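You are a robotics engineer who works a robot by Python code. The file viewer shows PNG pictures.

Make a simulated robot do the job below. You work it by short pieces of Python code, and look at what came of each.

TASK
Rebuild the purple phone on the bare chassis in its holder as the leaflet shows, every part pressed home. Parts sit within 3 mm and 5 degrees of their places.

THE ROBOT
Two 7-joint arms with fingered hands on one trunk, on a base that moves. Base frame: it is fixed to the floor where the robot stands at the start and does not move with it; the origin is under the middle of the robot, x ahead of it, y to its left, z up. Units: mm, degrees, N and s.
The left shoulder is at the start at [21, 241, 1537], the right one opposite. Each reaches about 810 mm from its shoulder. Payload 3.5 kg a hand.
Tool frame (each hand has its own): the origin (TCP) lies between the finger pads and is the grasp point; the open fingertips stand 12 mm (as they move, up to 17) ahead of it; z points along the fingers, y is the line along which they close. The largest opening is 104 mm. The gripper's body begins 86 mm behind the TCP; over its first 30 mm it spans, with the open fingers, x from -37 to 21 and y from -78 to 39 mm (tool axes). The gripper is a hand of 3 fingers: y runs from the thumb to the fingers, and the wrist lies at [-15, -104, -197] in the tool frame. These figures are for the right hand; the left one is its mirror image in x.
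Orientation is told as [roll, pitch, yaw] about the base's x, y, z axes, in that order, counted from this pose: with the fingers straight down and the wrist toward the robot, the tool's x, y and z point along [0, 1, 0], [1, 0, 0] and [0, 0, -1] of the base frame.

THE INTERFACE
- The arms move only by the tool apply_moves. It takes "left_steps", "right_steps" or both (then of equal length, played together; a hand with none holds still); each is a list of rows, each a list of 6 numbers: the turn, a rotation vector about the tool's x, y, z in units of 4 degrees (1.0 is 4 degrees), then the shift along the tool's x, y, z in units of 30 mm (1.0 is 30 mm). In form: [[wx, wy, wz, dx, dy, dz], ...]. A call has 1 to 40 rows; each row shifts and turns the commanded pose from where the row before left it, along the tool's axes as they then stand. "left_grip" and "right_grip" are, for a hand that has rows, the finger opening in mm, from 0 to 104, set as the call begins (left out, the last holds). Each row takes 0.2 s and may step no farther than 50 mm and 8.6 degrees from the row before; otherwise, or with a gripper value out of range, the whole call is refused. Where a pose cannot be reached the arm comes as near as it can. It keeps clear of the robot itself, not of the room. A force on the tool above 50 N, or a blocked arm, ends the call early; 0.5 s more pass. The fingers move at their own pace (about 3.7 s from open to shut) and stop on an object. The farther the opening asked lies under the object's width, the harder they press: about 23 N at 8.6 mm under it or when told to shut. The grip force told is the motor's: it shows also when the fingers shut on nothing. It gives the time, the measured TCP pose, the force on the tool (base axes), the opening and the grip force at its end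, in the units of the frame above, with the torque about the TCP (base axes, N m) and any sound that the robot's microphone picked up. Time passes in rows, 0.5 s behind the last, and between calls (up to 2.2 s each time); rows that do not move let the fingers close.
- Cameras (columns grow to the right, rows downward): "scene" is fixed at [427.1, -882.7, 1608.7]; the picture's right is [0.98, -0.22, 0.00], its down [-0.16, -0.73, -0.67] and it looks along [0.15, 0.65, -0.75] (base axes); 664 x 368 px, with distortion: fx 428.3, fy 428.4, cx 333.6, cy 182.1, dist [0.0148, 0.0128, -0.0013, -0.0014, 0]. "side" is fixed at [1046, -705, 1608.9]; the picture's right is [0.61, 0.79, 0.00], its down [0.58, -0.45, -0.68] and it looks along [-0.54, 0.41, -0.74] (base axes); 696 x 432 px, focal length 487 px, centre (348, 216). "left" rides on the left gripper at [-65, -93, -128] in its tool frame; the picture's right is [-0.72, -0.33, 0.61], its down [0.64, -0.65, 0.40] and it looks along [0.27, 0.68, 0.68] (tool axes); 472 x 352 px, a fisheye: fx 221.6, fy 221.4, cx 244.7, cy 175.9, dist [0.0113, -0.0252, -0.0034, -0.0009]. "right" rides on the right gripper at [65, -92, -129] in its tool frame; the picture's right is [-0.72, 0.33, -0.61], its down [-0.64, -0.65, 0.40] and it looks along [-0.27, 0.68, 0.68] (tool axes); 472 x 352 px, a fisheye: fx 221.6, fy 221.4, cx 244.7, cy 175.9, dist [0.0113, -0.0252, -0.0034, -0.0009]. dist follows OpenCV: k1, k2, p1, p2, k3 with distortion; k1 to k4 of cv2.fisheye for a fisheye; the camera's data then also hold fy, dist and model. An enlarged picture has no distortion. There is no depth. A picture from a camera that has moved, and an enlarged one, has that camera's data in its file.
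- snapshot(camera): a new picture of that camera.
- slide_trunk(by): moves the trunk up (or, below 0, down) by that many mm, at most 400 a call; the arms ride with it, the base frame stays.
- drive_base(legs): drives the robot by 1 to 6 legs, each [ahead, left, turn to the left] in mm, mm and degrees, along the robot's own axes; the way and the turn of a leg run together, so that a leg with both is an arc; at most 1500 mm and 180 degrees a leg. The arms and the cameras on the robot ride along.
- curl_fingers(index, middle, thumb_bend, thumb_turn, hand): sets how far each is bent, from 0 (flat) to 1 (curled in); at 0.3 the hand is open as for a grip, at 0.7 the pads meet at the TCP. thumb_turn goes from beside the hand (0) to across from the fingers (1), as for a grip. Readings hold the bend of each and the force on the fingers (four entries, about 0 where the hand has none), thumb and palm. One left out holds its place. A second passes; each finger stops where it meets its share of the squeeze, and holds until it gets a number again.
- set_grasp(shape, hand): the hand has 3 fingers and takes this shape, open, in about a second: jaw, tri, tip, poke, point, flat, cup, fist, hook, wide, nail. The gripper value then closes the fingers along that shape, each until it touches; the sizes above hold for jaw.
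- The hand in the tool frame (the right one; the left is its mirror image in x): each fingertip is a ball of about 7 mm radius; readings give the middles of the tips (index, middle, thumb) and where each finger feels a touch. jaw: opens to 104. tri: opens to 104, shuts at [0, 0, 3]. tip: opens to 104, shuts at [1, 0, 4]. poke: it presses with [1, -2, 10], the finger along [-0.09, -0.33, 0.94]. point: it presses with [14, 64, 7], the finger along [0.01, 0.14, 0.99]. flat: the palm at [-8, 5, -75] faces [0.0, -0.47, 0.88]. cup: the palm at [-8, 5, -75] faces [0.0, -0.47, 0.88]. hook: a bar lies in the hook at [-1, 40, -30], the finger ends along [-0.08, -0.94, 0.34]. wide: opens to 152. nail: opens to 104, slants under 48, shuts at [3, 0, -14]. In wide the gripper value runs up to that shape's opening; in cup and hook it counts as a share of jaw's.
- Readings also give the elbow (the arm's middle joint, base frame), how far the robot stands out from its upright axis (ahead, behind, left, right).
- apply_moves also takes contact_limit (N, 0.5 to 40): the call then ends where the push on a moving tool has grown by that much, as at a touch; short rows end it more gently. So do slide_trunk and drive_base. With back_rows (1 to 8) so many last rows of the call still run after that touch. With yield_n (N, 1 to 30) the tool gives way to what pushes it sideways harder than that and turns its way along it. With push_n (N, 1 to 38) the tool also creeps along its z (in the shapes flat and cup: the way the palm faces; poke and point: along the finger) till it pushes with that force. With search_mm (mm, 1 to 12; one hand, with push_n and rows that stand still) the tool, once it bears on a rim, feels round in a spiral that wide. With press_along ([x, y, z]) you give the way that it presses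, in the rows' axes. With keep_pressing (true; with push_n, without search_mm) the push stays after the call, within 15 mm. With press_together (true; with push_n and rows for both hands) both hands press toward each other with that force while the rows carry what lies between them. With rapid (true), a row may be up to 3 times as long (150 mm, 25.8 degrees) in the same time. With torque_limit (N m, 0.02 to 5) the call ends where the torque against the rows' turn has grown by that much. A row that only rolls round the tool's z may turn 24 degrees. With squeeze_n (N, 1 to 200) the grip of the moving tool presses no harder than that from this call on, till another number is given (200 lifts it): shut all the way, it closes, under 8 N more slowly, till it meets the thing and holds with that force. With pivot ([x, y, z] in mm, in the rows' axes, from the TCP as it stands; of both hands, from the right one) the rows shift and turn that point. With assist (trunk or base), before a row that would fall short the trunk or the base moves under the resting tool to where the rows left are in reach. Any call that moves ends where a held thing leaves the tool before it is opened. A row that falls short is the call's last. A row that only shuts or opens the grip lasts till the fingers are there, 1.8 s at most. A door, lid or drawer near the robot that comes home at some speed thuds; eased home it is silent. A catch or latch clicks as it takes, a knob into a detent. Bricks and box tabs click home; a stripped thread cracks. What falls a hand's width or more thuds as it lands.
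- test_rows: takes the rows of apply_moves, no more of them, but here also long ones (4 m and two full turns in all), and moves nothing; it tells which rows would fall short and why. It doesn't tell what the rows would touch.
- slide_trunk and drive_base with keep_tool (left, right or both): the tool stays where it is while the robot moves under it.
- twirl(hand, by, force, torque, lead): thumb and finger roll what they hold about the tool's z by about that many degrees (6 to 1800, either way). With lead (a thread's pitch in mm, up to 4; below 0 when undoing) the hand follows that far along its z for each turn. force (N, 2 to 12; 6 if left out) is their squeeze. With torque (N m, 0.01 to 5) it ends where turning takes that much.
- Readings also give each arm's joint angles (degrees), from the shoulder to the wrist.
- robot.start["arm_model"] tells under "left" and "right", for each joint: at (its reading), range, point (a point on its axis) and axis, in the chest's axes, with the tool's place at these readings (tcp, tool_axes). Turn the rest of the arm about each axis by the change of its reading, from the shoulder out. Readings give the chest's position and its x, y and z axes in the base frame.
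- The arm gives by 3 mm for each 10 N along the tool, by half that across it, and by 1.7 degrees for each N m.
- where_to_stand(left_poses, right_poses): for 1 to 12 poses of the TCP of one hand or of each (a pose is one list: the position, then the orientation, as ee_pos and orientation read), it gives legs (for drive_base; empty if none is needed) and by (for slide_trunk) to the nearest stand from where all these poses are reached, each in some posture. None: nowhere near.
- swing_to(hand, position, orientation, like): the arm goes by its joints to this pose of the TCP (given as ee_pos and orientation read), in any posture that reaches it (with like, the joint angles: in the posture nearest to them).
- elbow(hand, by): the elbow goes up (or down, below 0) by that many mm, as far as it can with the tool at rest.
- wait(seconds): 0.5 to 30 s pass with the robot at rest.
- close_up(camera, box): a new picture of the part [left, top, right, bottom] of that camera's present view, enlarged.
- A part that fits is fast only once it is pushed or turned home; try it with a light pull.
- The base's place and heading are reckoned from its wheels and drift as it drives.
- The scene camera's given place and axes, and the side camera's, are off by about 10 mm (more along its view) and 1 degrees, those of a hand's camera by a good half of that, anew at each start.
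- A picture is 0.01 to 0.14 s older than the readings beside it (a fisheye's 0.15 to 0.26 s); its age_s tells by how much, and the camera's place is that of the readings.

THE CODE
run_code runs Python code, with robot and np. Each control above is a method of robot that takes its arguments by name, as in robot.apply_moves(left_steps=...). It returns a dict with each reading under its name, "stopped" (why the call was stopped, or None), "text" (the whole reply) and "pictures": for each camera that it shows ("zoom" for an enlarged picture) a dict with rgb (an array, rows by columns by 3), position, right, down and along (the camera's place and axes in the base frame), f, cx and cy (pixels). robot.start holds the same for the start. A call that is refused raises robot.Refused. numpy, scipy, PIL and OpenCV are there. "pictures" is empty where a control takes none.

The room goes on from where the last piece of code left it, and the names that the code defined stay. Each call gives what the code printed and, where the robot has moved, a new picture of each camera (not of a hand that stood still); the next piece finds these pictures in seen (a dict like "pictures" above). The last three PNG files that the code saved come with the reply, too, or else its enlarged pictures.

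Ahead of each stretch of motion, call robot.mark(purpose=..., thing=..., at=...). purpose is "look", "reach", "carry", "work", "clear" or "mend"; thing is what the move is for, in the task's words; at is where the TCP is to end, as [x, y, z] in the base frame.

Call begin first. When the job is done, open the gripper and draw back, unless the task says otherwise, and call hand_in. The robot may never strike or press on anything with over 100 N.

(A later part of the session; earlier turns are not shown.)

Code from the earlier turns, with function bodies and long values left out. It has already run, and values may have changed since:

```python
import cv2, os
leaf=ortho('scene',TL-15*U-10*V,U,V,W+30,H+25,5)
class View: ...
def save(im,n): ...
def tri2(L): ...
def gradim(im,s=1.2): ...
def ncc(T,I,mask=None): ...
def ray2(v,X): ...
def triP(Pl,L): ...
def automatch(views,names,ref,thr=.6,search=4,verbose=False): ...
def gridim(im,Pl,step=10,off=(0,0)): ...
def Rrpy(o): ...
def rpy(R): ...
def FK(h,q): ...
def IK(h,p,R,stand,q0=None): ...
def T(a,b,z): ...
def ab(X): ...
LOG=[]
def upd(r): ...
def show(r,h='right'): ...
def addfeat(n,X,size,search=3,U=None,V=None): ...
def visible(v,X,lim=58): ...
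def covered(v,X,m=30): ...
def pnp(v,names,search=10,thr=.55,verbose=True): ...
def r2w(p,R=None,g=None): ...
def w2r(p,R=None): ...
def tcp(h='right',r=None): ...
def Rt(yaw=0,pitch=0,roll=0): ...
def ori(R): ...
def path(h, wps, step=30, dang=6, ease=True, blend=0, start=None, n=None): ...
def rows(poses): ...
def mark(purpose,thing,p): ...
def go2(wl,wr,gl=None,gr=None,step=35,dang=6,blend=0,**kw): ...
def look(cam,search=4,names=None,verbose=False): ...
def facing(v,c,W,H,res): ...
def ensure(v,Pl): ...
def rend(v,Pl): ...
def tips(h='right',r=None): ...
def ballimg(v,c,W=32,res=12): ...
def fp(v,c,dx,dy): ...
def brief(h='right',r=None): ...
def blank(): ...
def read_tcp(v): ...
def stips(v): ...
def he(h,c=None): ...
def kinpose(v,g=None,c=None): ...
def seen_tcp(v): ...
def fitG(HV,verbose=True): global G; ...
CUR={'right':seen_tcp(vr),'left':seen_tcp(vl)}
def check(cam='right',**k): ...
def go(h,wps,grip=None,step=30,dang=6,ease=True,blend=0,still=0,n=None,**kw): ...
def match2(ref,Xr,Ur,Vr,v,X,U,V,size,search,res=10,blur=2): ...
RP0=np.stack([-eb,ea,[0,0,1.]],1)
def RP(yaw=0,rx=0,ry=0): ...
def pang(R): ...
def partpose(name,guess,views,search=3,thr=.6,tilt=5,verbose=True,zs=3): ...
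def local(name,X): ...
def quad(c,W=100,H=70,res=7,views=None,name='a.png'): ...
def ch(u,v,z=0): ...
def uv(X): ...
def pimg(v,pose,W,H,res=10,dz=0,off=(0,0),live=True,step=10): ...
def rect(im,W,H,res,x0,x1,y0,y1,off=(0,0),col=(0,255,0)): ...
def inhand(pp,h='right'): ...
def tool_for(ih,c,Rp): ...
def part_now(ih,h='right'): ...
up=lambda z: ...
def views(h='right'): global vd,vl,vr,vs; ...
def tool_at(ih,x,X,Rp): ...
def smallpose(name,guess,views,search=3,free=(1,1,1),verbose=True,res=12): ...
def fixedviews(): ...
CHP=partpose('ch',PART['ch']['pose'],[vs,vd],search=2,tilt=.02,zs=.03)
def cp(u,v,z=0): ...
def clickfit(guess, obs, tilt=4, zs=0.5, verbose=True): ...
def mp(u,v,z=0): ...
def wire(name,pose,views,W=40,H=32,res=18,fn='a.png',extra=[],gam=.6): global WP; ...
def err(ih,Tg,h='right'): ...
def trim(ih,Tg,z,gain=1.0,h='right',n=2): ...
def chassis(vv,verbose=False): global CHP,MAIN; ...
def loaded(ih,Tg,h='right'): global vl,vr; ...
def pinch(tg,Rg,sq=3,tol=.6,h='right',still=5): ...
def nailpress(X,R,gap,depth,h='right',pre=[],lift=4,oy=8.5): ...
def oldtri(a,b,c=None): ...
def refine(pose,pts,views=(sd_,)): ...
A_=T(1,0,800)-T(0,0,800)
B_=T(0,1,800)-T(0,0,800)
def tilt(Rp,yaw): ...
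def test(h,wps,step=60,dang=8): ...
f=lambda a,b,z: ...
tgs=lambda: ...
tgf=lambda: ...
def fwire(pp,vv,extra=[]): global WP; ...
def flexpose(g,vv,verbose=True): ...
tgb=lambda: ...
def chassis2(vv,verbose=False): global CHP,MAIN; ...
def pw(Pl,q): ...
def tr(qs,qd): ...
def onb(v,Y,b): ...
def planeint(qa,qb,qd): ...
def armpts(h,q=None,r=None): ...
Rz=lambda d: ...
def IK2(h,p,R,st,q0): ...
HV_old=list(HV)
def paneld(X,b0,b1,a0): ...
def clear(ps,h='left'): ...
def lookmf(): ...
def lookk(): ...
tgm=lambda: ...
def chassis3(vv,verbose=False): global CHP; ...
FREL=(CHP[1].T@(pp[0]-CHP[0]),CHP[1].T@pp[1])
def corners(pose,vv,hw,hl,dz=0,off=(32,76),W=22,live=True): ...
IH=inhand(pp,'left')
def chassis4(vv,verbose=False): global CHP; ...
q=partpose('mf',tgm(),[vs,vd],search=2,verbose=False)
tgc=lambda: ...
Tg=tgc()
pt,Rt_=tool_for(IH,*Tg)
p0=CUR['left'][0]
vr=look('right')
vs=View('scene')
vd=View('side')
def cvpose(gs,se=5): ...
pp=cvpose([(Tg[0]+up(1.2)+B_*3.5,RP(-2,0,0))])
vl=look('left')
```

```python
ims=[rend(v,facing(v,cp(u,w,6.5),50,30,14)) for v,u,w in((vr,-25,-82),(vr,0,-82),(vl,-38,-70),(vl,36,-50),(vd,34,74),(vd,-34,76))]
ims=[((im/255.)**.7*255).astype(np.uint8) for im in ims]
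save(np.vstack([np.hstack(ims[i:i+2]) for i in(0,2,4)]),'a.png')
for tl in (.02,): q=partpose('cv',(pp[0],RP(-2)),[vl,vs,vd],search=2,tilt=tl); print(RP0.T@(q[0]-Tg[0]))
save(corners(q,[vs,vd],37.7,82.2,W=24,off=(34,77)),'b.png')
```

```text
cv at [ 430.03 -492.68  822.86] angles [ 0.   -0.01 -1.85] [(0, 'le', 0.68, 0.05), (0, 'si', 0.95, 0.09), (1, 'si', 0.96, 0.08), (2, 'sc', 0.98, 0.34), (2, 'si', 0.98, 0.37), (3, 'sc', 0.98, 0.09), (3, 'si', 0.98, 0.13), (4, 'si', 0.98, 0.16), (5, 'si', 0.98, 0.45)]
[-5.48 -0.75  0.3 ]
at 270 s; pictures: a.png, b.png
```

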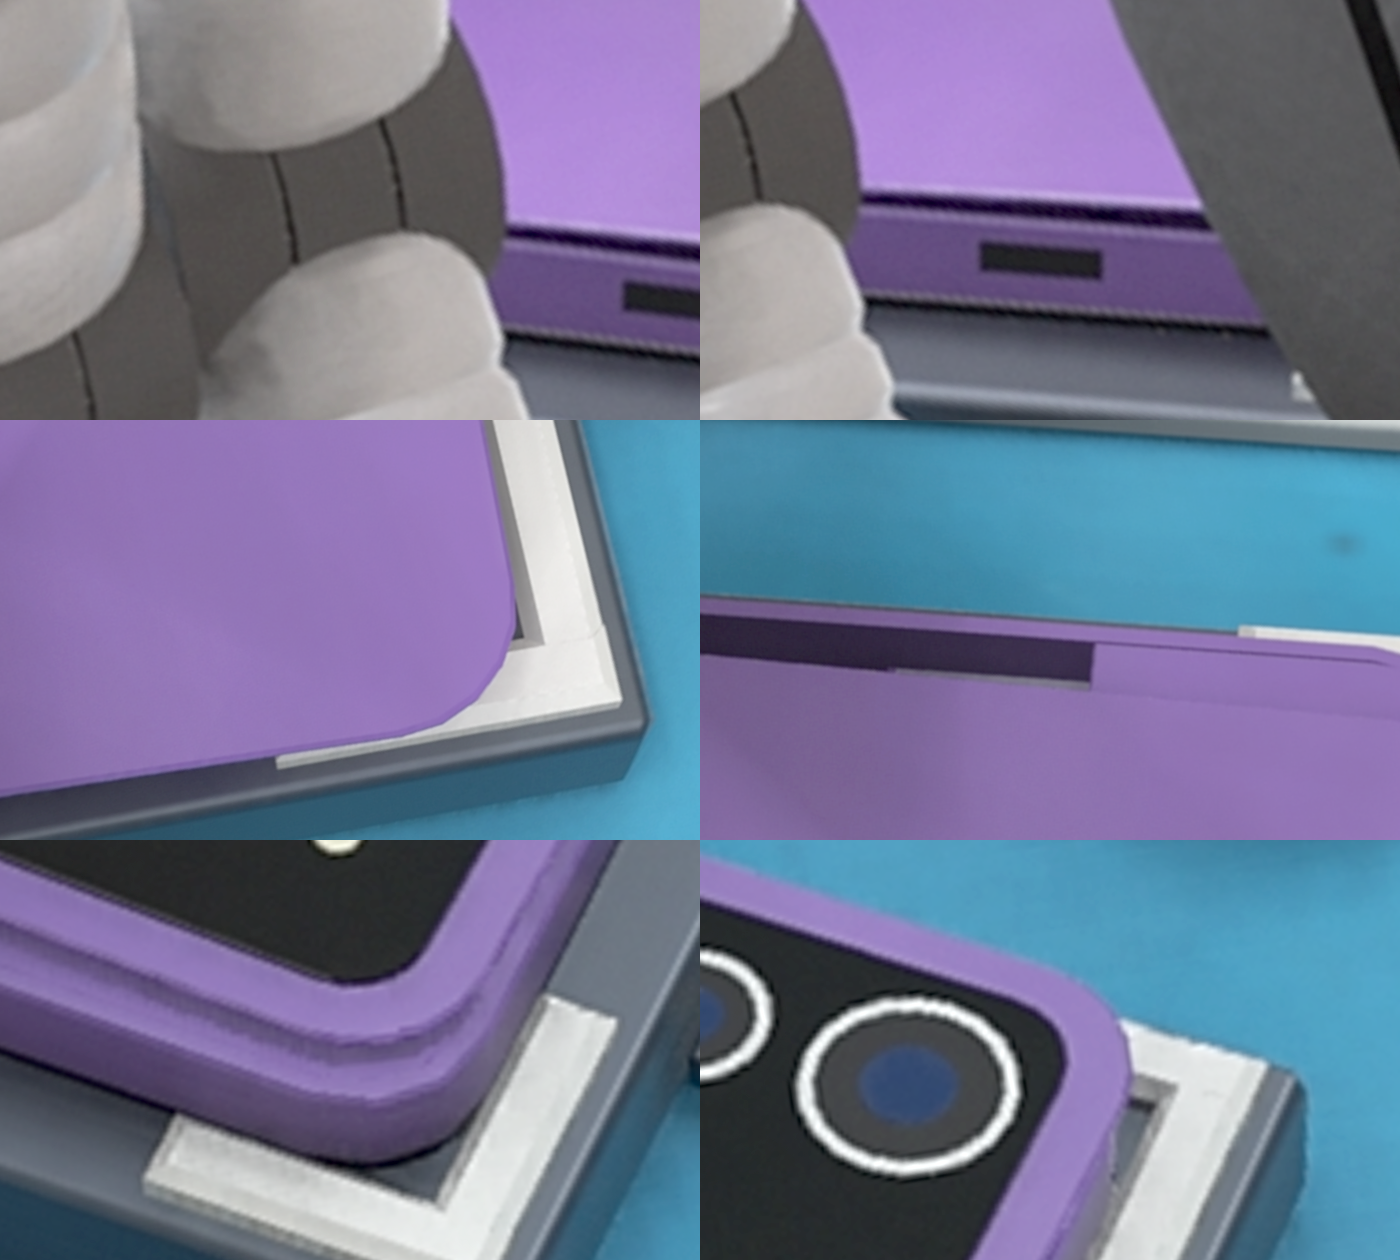

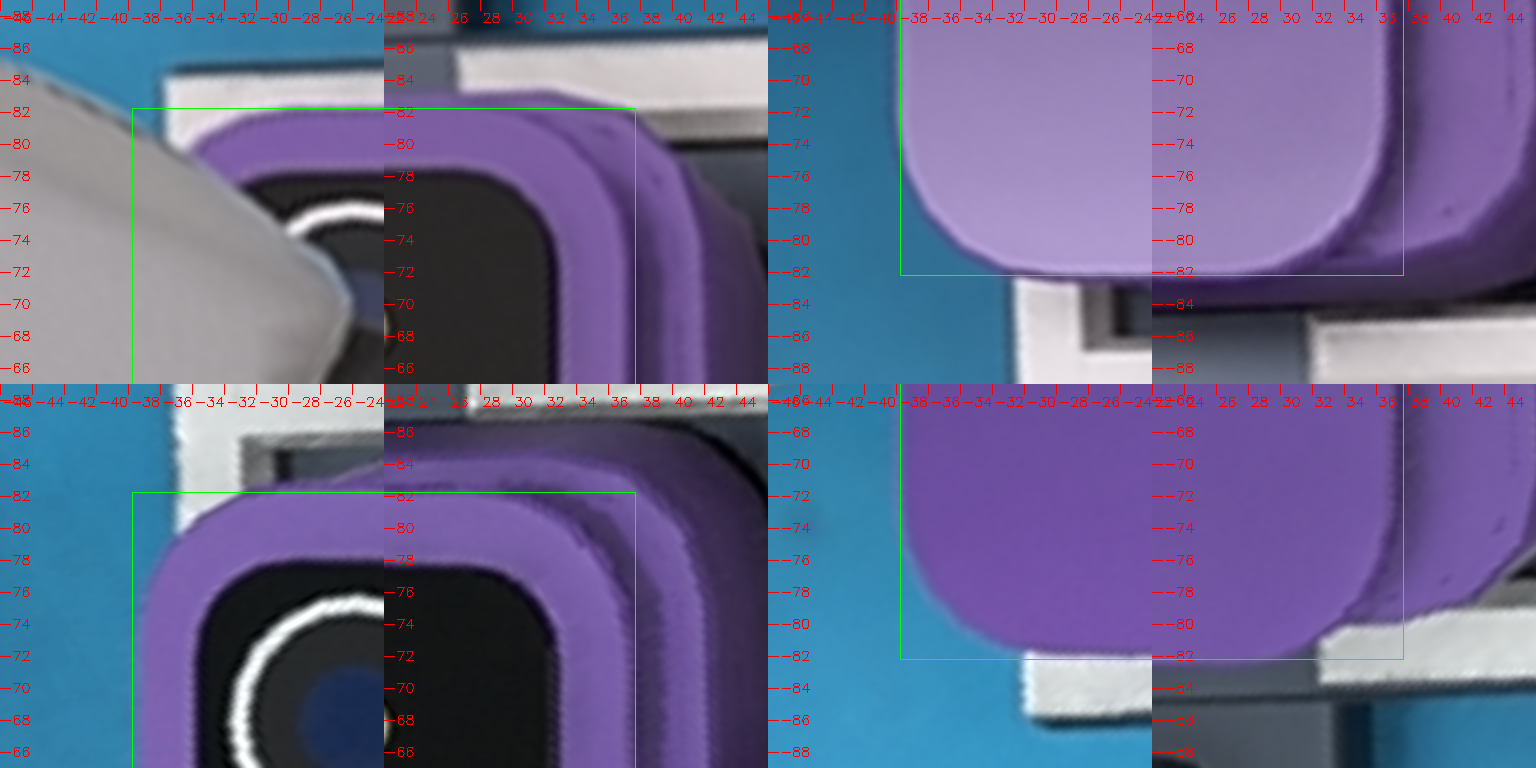

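```python
c_=T(431,-316,809); L=[]
for i,v in enumerate(HV_old):
    try:
        d=ab(v.pose()[1])-ab(c_); el=np.degrees(np.arctan2(d[2],np.hypot(*d[:2])))
        if el<32 and covered(v,c_): L.append((round(el),i,round(np.linalg.norm(d)),v.cam))
    except Exception as e: pass
L.sort(); print(L)
sel=[L[k][1] for k in np.linspace(0,len(L)-1,6).astype(int)]
ims=[((facing(HV_old[i],c_,180,26,8).img(HV_old[i])/255.)**.5*255).astype(np.uint8) for i in sel]
save(np.vstack(ims),'a.png')
save(cv2.resize(leaf[1090:1540,700:1220],None,fx=2.4,fy=2.4,interpolation=cv2.INTER_CUBIC),'b.png')
```

```text
[(14, 73, 548, 'right'), (14, 74, 548, 'right'), (15, 66, 462, 'right'), (15, 67, 460, 'right'), (15, 68, 460, 'right'), (16, 72, 551, 'right'), (18, 69, 464, 'right'), (25, 71, 306, 'right'), (26, 70, 308, 'right'), (27, 75, 330, 'right')]
at 270 s; pictures: a.png, b.png
```

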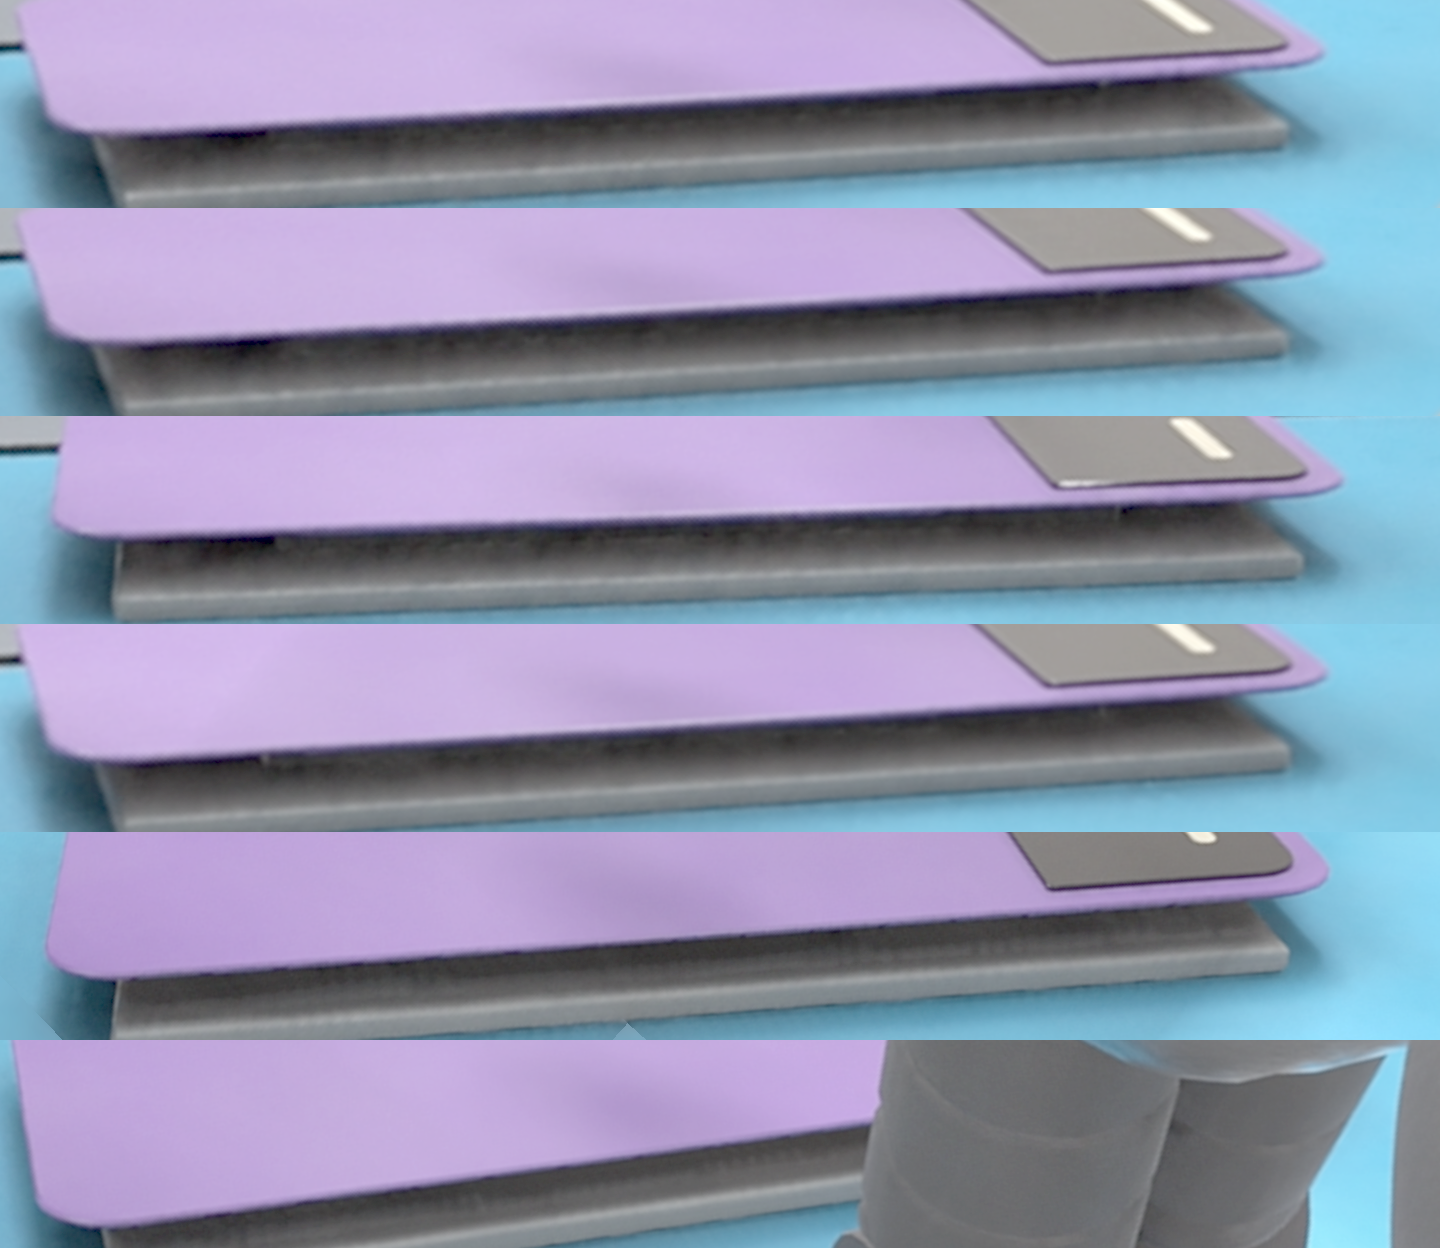

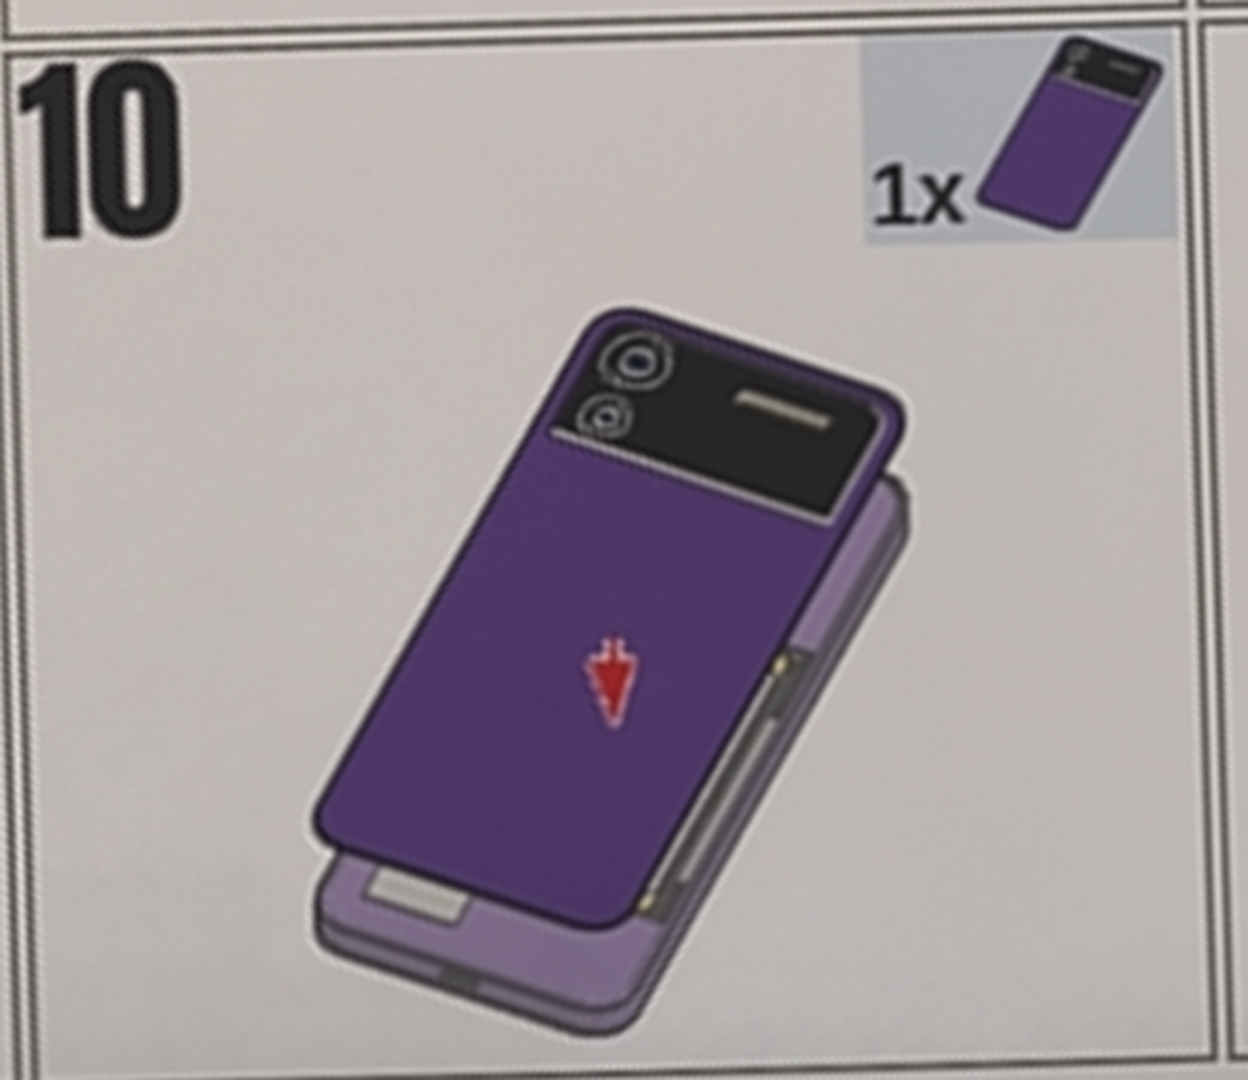

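```python
CUR['left']=seen_tcp(vl); p0=CUR['left'][0]; Rg=Rt(-90,-.5,0)
th_=lambda u,v,z:(cp(u,v,z)-Rg@np.array([0,-51.3,2.8]),Rg)
mark('mend','back cover',th_(-44,-22,5.4)[0])
W=[th_(-54.5,-23,15.5),th_(-54.5,-23,5.4)]; print([ab(w[0]) for w in W],ab(p0))
r=go('left',W[:1],grip=87,n=4)
r=go('left',W[1:]+[th_(-47.5,-22.5,5.4)],step=3.5,blend=1.5,still=2)
vl=check('left'); print('thumb',CHP[1].T@(stips(vl)[2]-CHP[0]))
vr=look('right'); vs=View('scene'); vd=View('side')
pp=cvpose([(Tg[0]+up(1)+B_*2.5,RP(-1,0,0))],se=4)
save(corners(pp,[vs,vd],37.7,82.2,W=24,off=(34,77)),'b.png'); quad(Tg[0]+up(5),190,130,4,views=[vs,vd])
```

```text
[array([ 407.72, -495.07,  834.35]), array([ 407.72, -495.08,  824.25])] [ 431.85 -498.77  834.51]
left t 271.3 ab [ 408.61 -493.79  834.06] ori [  0.29  -0.5  -89.62] F [-0.74 -0.79 -0.2 ] gap 83.8 gf 0.0 ff [0.0, 0.0, 0.0, 0.1, 0.0, 0.0] 
   tips [[-6.4, 51.9, 4.0], [10.7, 49.8, 4.0], [-0.3, -52.3, 3.5]] stop None {}
left t 273.3 ab [ 409.22 -501.19  824.86] ori [  0.29  -0.5  -89.62] F [0.4  0.49 0.5 ] gap 83.8 gf 0.2 ff [0.0, 0.0, 0.1, 0.0, 0.0, 0.0] 
   tips [[-6.4, 51.9, 4.0], [10.7, 49.8, 4.0], [-0.3, -52.3, 3.5]] stop None {'left_mean force': [0.5, -0.28, 0.5], 'right_mean force': [-0.15, 0.27, 0.17]}
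left pnp n 7 seen-kin [-0.94  0.09 -0.08] [0.16 0.24 0.03]
 seen tcp [ 408.23 -501.07  824.79] [  0.05  -0.34 -89.59] expected [ 408.23 -502.08  824.25] [  0.   -0.5 -90. ] tips [[402.2, -553.03, 821.09], [407.55, -448.79, 820.98]]
thumb [-49.51 -23.18   5.38]
right pnp n 5 seen-kin [-0.55 -0.89  1.94] [ 0.11 -0.01 -0.04]
cv at [ 431.15 -494.61  822.8 ] angles [-0.15 -0.17 -0.82] [(0, 'sc', 0.96, 0.04), (0, 'si', 0.97, 0.03), (1, 'sc', 0.91, 0.05), (1, 'si', 0.97, 0.02), (2, 'sc', 0.98, 0.1), (2, 'si', 0.98, 0.04), (3, 'sc', 0.97, 0.06), (3, 'si', 0.98, 0.16), (4, 'si', 0.98, 0.03), (5, 'sc', 0.96, 0.12), (5, 'si', 0.98, 0.08)]
[-3.55  0.37  0.24] [-0.15 -0.17 -0.82]
at 273 s; pictures: scene, left, side, b.png, a.png
```

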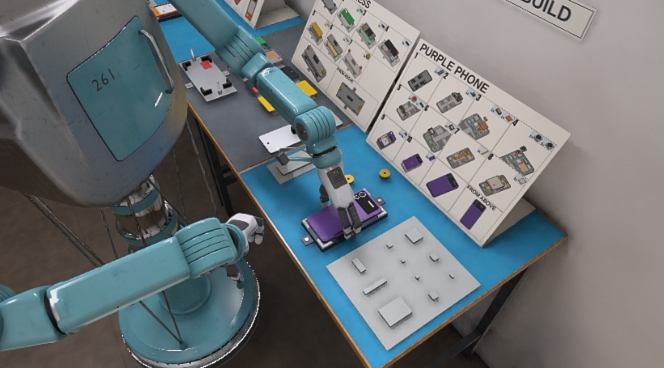

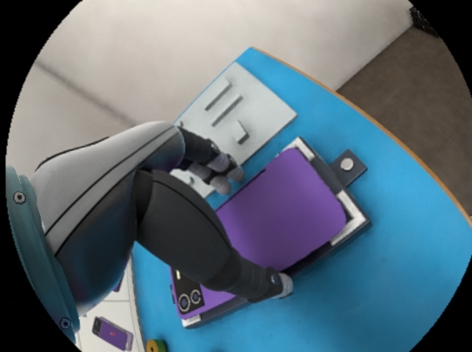

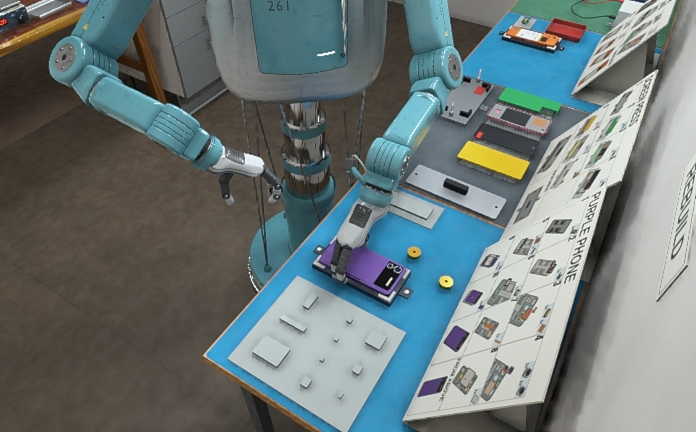

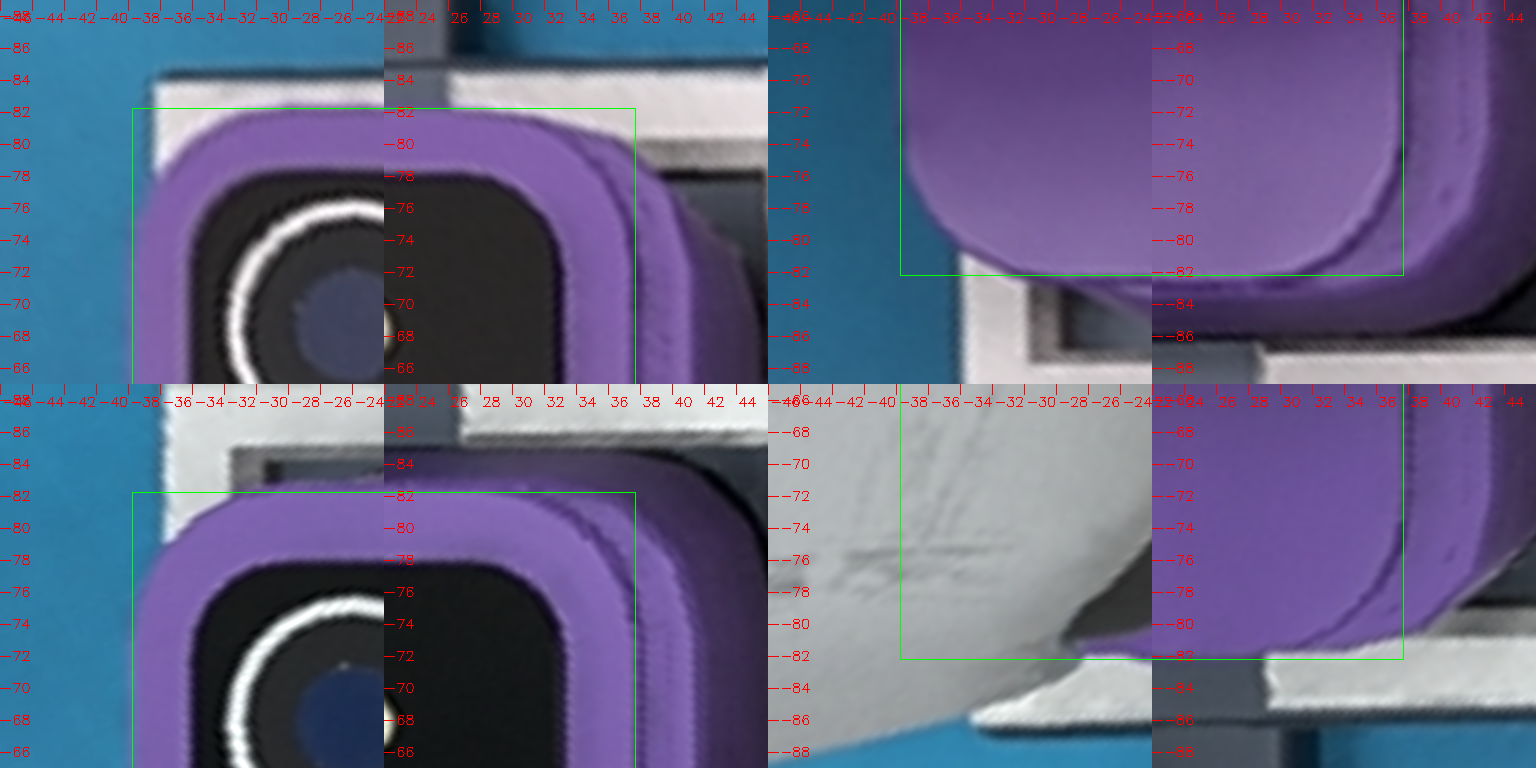

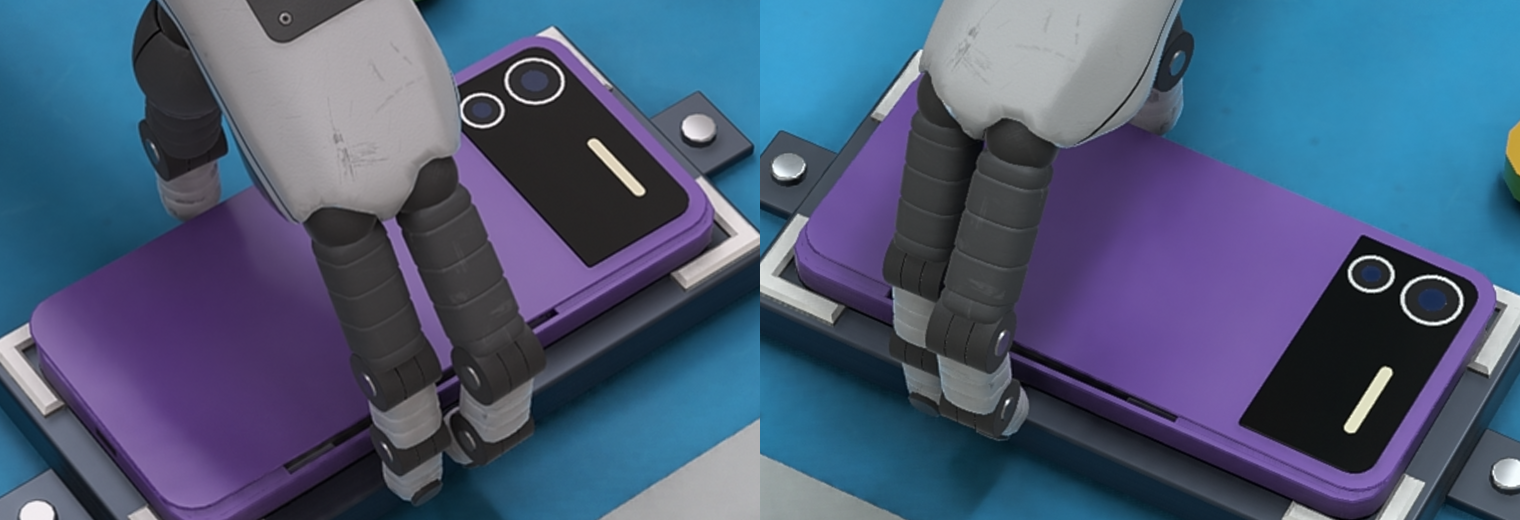

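```python
p0=CUR['left'][0]; d_=lambda u,v:(p0+A_*v-B_*u,None)
r=go('left',[d_(-1.2,1.5),d_(-1.0,8),d_(3.7,7.8)],step=2.8,blend=.8,still=2)
vl=check('left'); vr=look('right'); vs=View('scene'); vd=View('side'); print('thumb',CHP[1].T@(stips(vl)[2]-CHP[0]))
pp=cvpose([(Tg[0]+up(.8),RP(0,0,0))],se=3)
save(corners(pp,[vs,vd],37.7,82.2,W=24,off=(34,77)),'b.png'); quad(Tg[0]+up(5),190,130,4,views=[vs,vd])
```

```text
left t 275.4 ab [ 416.62 -504.22  822.36] ori [  0.29  -0.5  -89.62] F [0.42 1.34 0.  ] gap 87.2 gf 0.0 ff [0.0, 0.0, 0.1, 0.1, 1.2, 0.0] 
   tips [[-6.4, 51.9, 4.0], [10.7, 49.8, 4.0], [-0.3, -53.3, 3.0]] stop None {'left_mean force': [-0.79, 0.65, 0.23], 'left_touch': [None, None, [-0.2, -46.4, 1.6]], 'right_mean force': [0.18, 0.33, -0.08]}
left pnp n 7 seen-kin [-0.33 -0.15  2.46] [0.17 0.27 0.02]
 seen tcp [ 416.24 -504.34  824.83] [  0.02  -0.33 -89.6 ] expected [ 416.03 -504.77  824.79] [  0.05  -0.34 -89.59] tips [[410.21, -556.3, 821.13], [415.57, -451.06, 821.51]]
right pnp n 6 seen-kin [-0.51 -0.96  1.94] [ 0.1  -0.02 -0.04]
thumb [-47.23 -15.16   5.92]
cv at [ 431.35 -495.78  822.9 ] angles [-0.11 -0.33 -0.06] [(0, 'sc', 0.95, 0.08), (0, 'si', 0.97, 0.02), (1, 'si', 0.97, 0.01), (2, 'sc', 0.98, 0.11), (2, 'si', 0.98, 0.03), (3, 'sc', 0.97, 0.1), (3, 'si', 0.99, 0.18), (4, 'si', 0.98, 0.04), (5, 'sc', 0.95, 0.12), (5, 'si', 0.97, 0.06)]
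[-2.37  0.57  0.34] [-0.11 -0.33 -0.06]
at 275 s; pictures: scene, left, side, b.png, a.png
```

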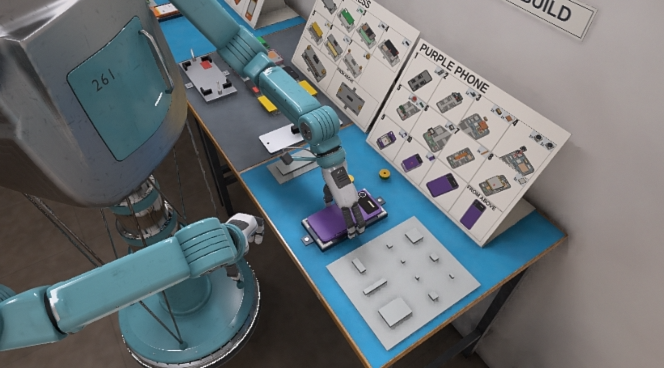

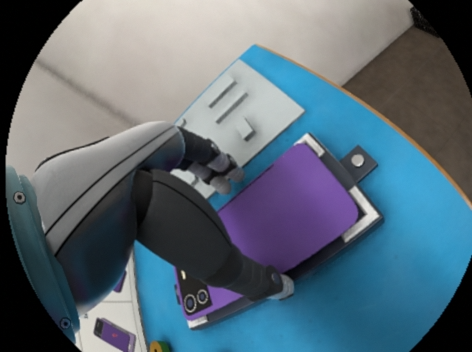

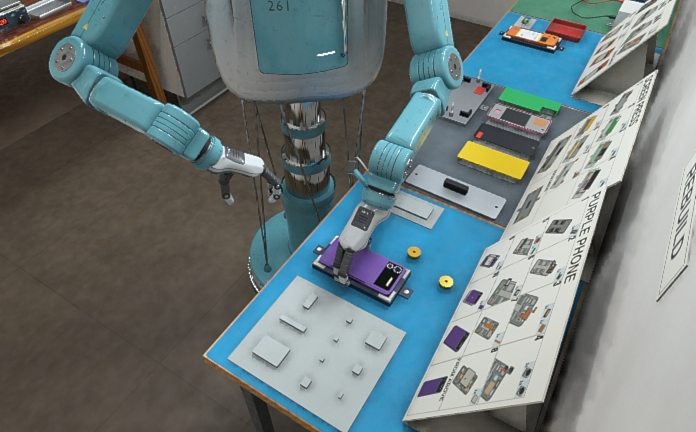

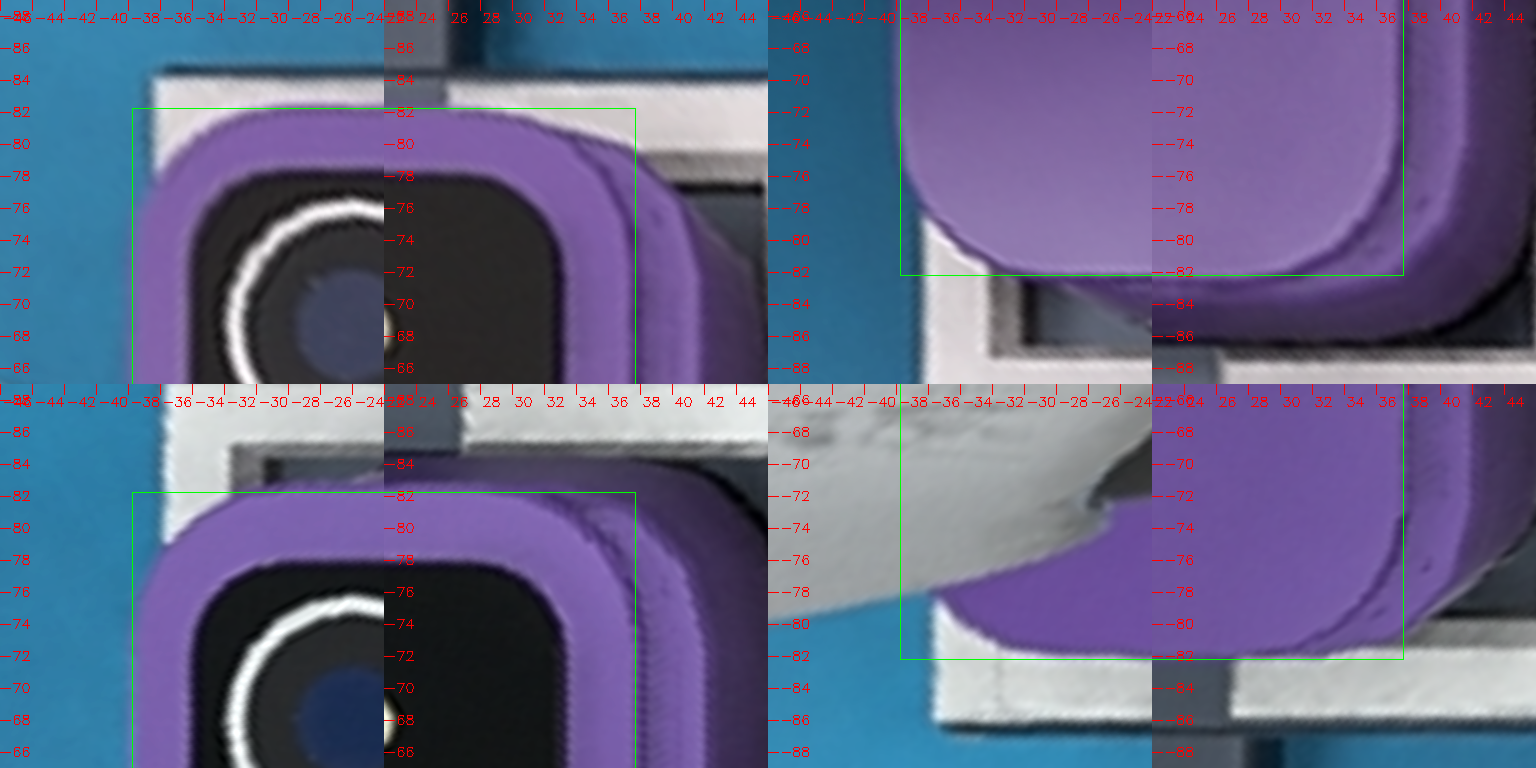

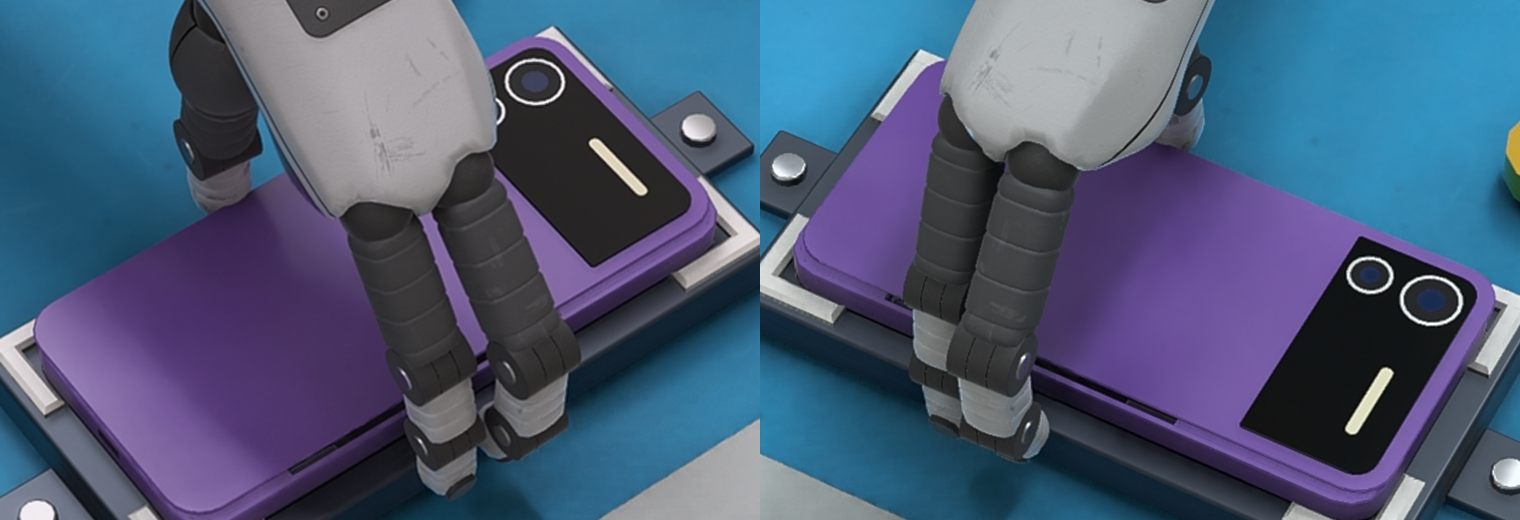

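```python
p0=CUR['left'][0]
r=go('left',[(p0+up(3.2)-B_*.6-A_*.3,None)],n=3,still=2)
vl=look('left'); vr=look('right'); vs=View('scene'); vd=View('side'); print('thumb',CHP[1].T@(stips(vl)[2]-CHP[0]))
pp=cvpose([(Tg[0]+up(1.2)+B_*1,RP(0,0,1))],se=3)
save(corners(pp,[vs,vd],37.7,82.2,W=24,off=(34,77)),'b.png')
ims=[rend(v,facing(v,cp(u,w,6.5),70,36,10)) for v,u,w in((vr,0,-82),(vl,-38,-45))]; save(np.hstack(ims),'a.png')
```

```text
left t 276.8 ab [ 417.91 -505.35  827.16] ori [  0.29  -0.5  -89.62] F [-0.43  0.81  0.3 ] gap 84.5 gf 0.1 ff [0.0, 0.1, 0.1, 0.0, 0.1, 0.0] 
   tips [[-6.4, 51.9, 4.0], [10.7, 49.8, 4.0], [-0.1, -50.7, 3.7]] stop None {'left_mean force': [-0.13, 0.07, 0.03], 'right_mean force': [-0.08, -0.59, 0.07]}
left pnp n 6 seen-kin [-1.88 -0.49  1.26] [0.24 0.33 0.03]
right pnp n 6 seen-kin [-0.57 -0.9   1.89] [ 0.11 -0.02 -0.04]
thumb [-43.18 -15.26   8.91]
cv at [ 430.92 -499.4   823.99] angles [-0.08 -0.2   2.7 ] [(0, 'sc', 0.93, 0.05), (0, 'si', 0.97, 0.02), (1, 'si', 0.97, 0.02), (2, 'sc', 0.97, 0.1), (2, 'si', 0.98, 0.04), (3, 'sc', 0.98, 0.09), (3, 'si', 0.99, 0.16), (4, 'si', 0.98, 0.02), (5, 'sc', 0.94, 0.09), (5, 'si', 0.98, 0.05)]
[1.25 0.14 1.43] [-0.08 -0.2   2.7 ]
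at 277 s; pictures: scene, left, side, b.png, a.png
```

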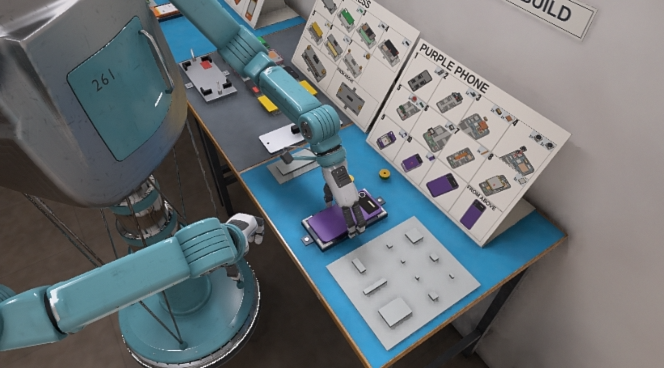

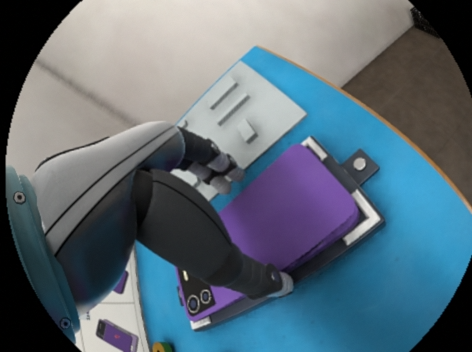

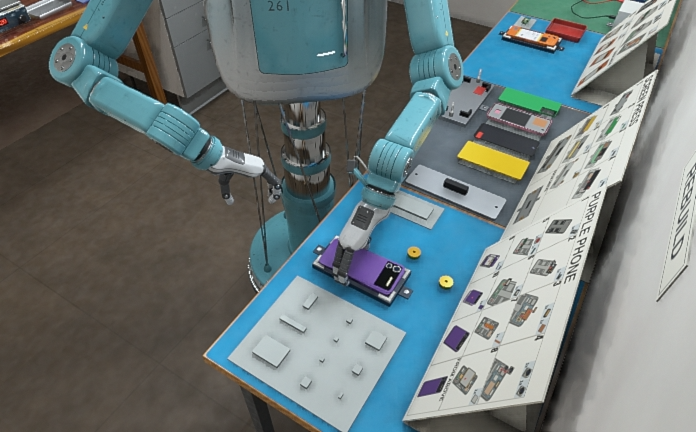

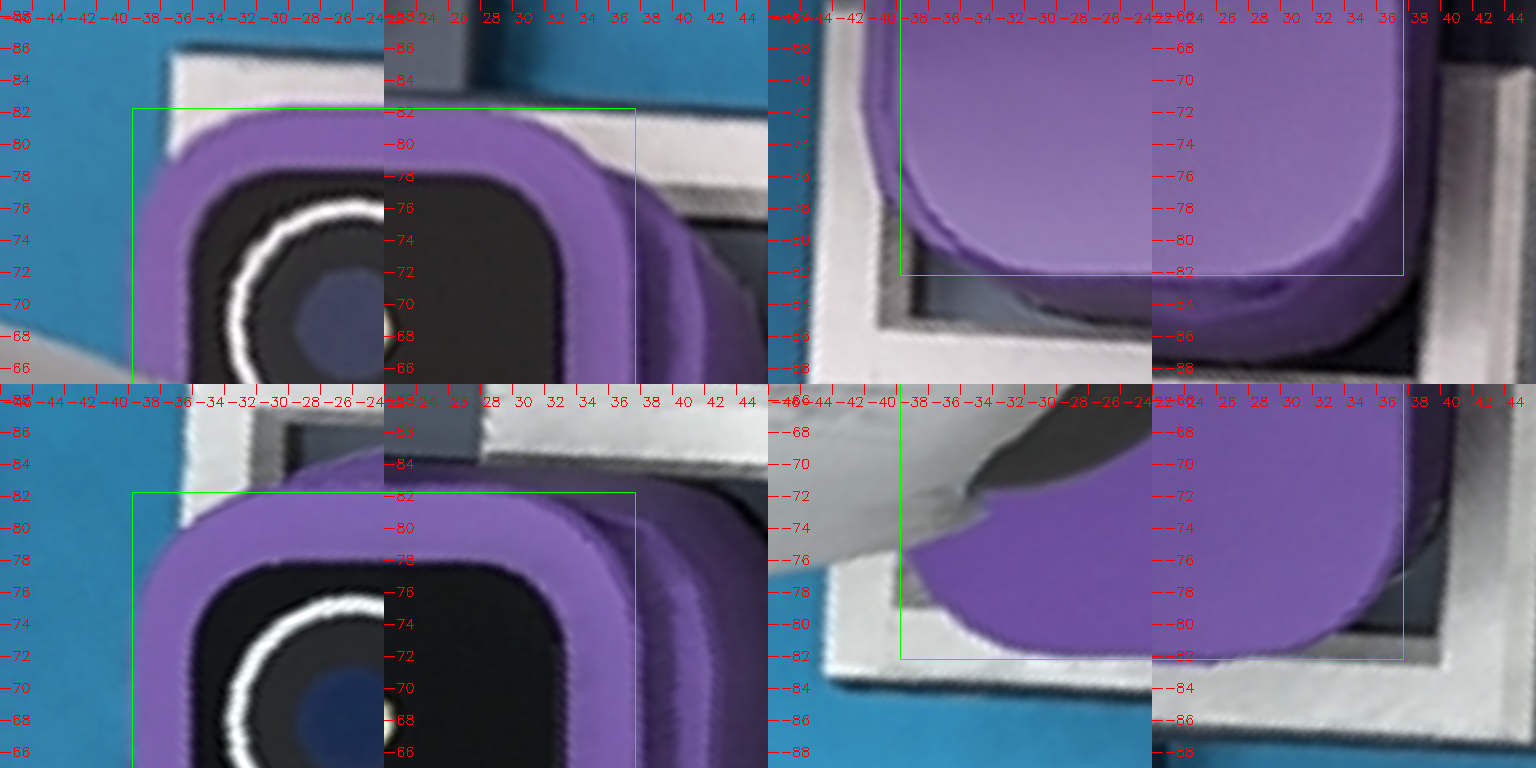

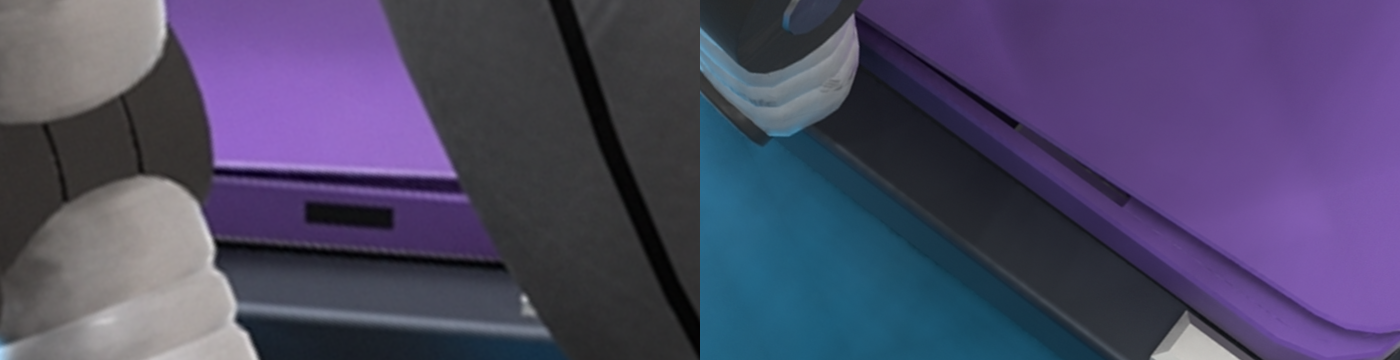

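```python
cur=uv(CHP[0]); CHP=(CHP[0]+RP0@np.array([.65-cur[0],.25-cur[1],0]),RP(-.03,-.03,-.02)); Tg=tgc()
save(corners((cp(-.1,-.1,5.85),CHP[1]),[vs,vd,vl],37.7,82.2,W=24,off=(34,77)),'a.png'); print(RP0.T@(pp[0]-Tg[0]),pang(pp[1]))
```

```text
[0.34 0.11 1.43] [-0.08 -0.2   2.7 ]
at 277 s; pictures: a.png
```

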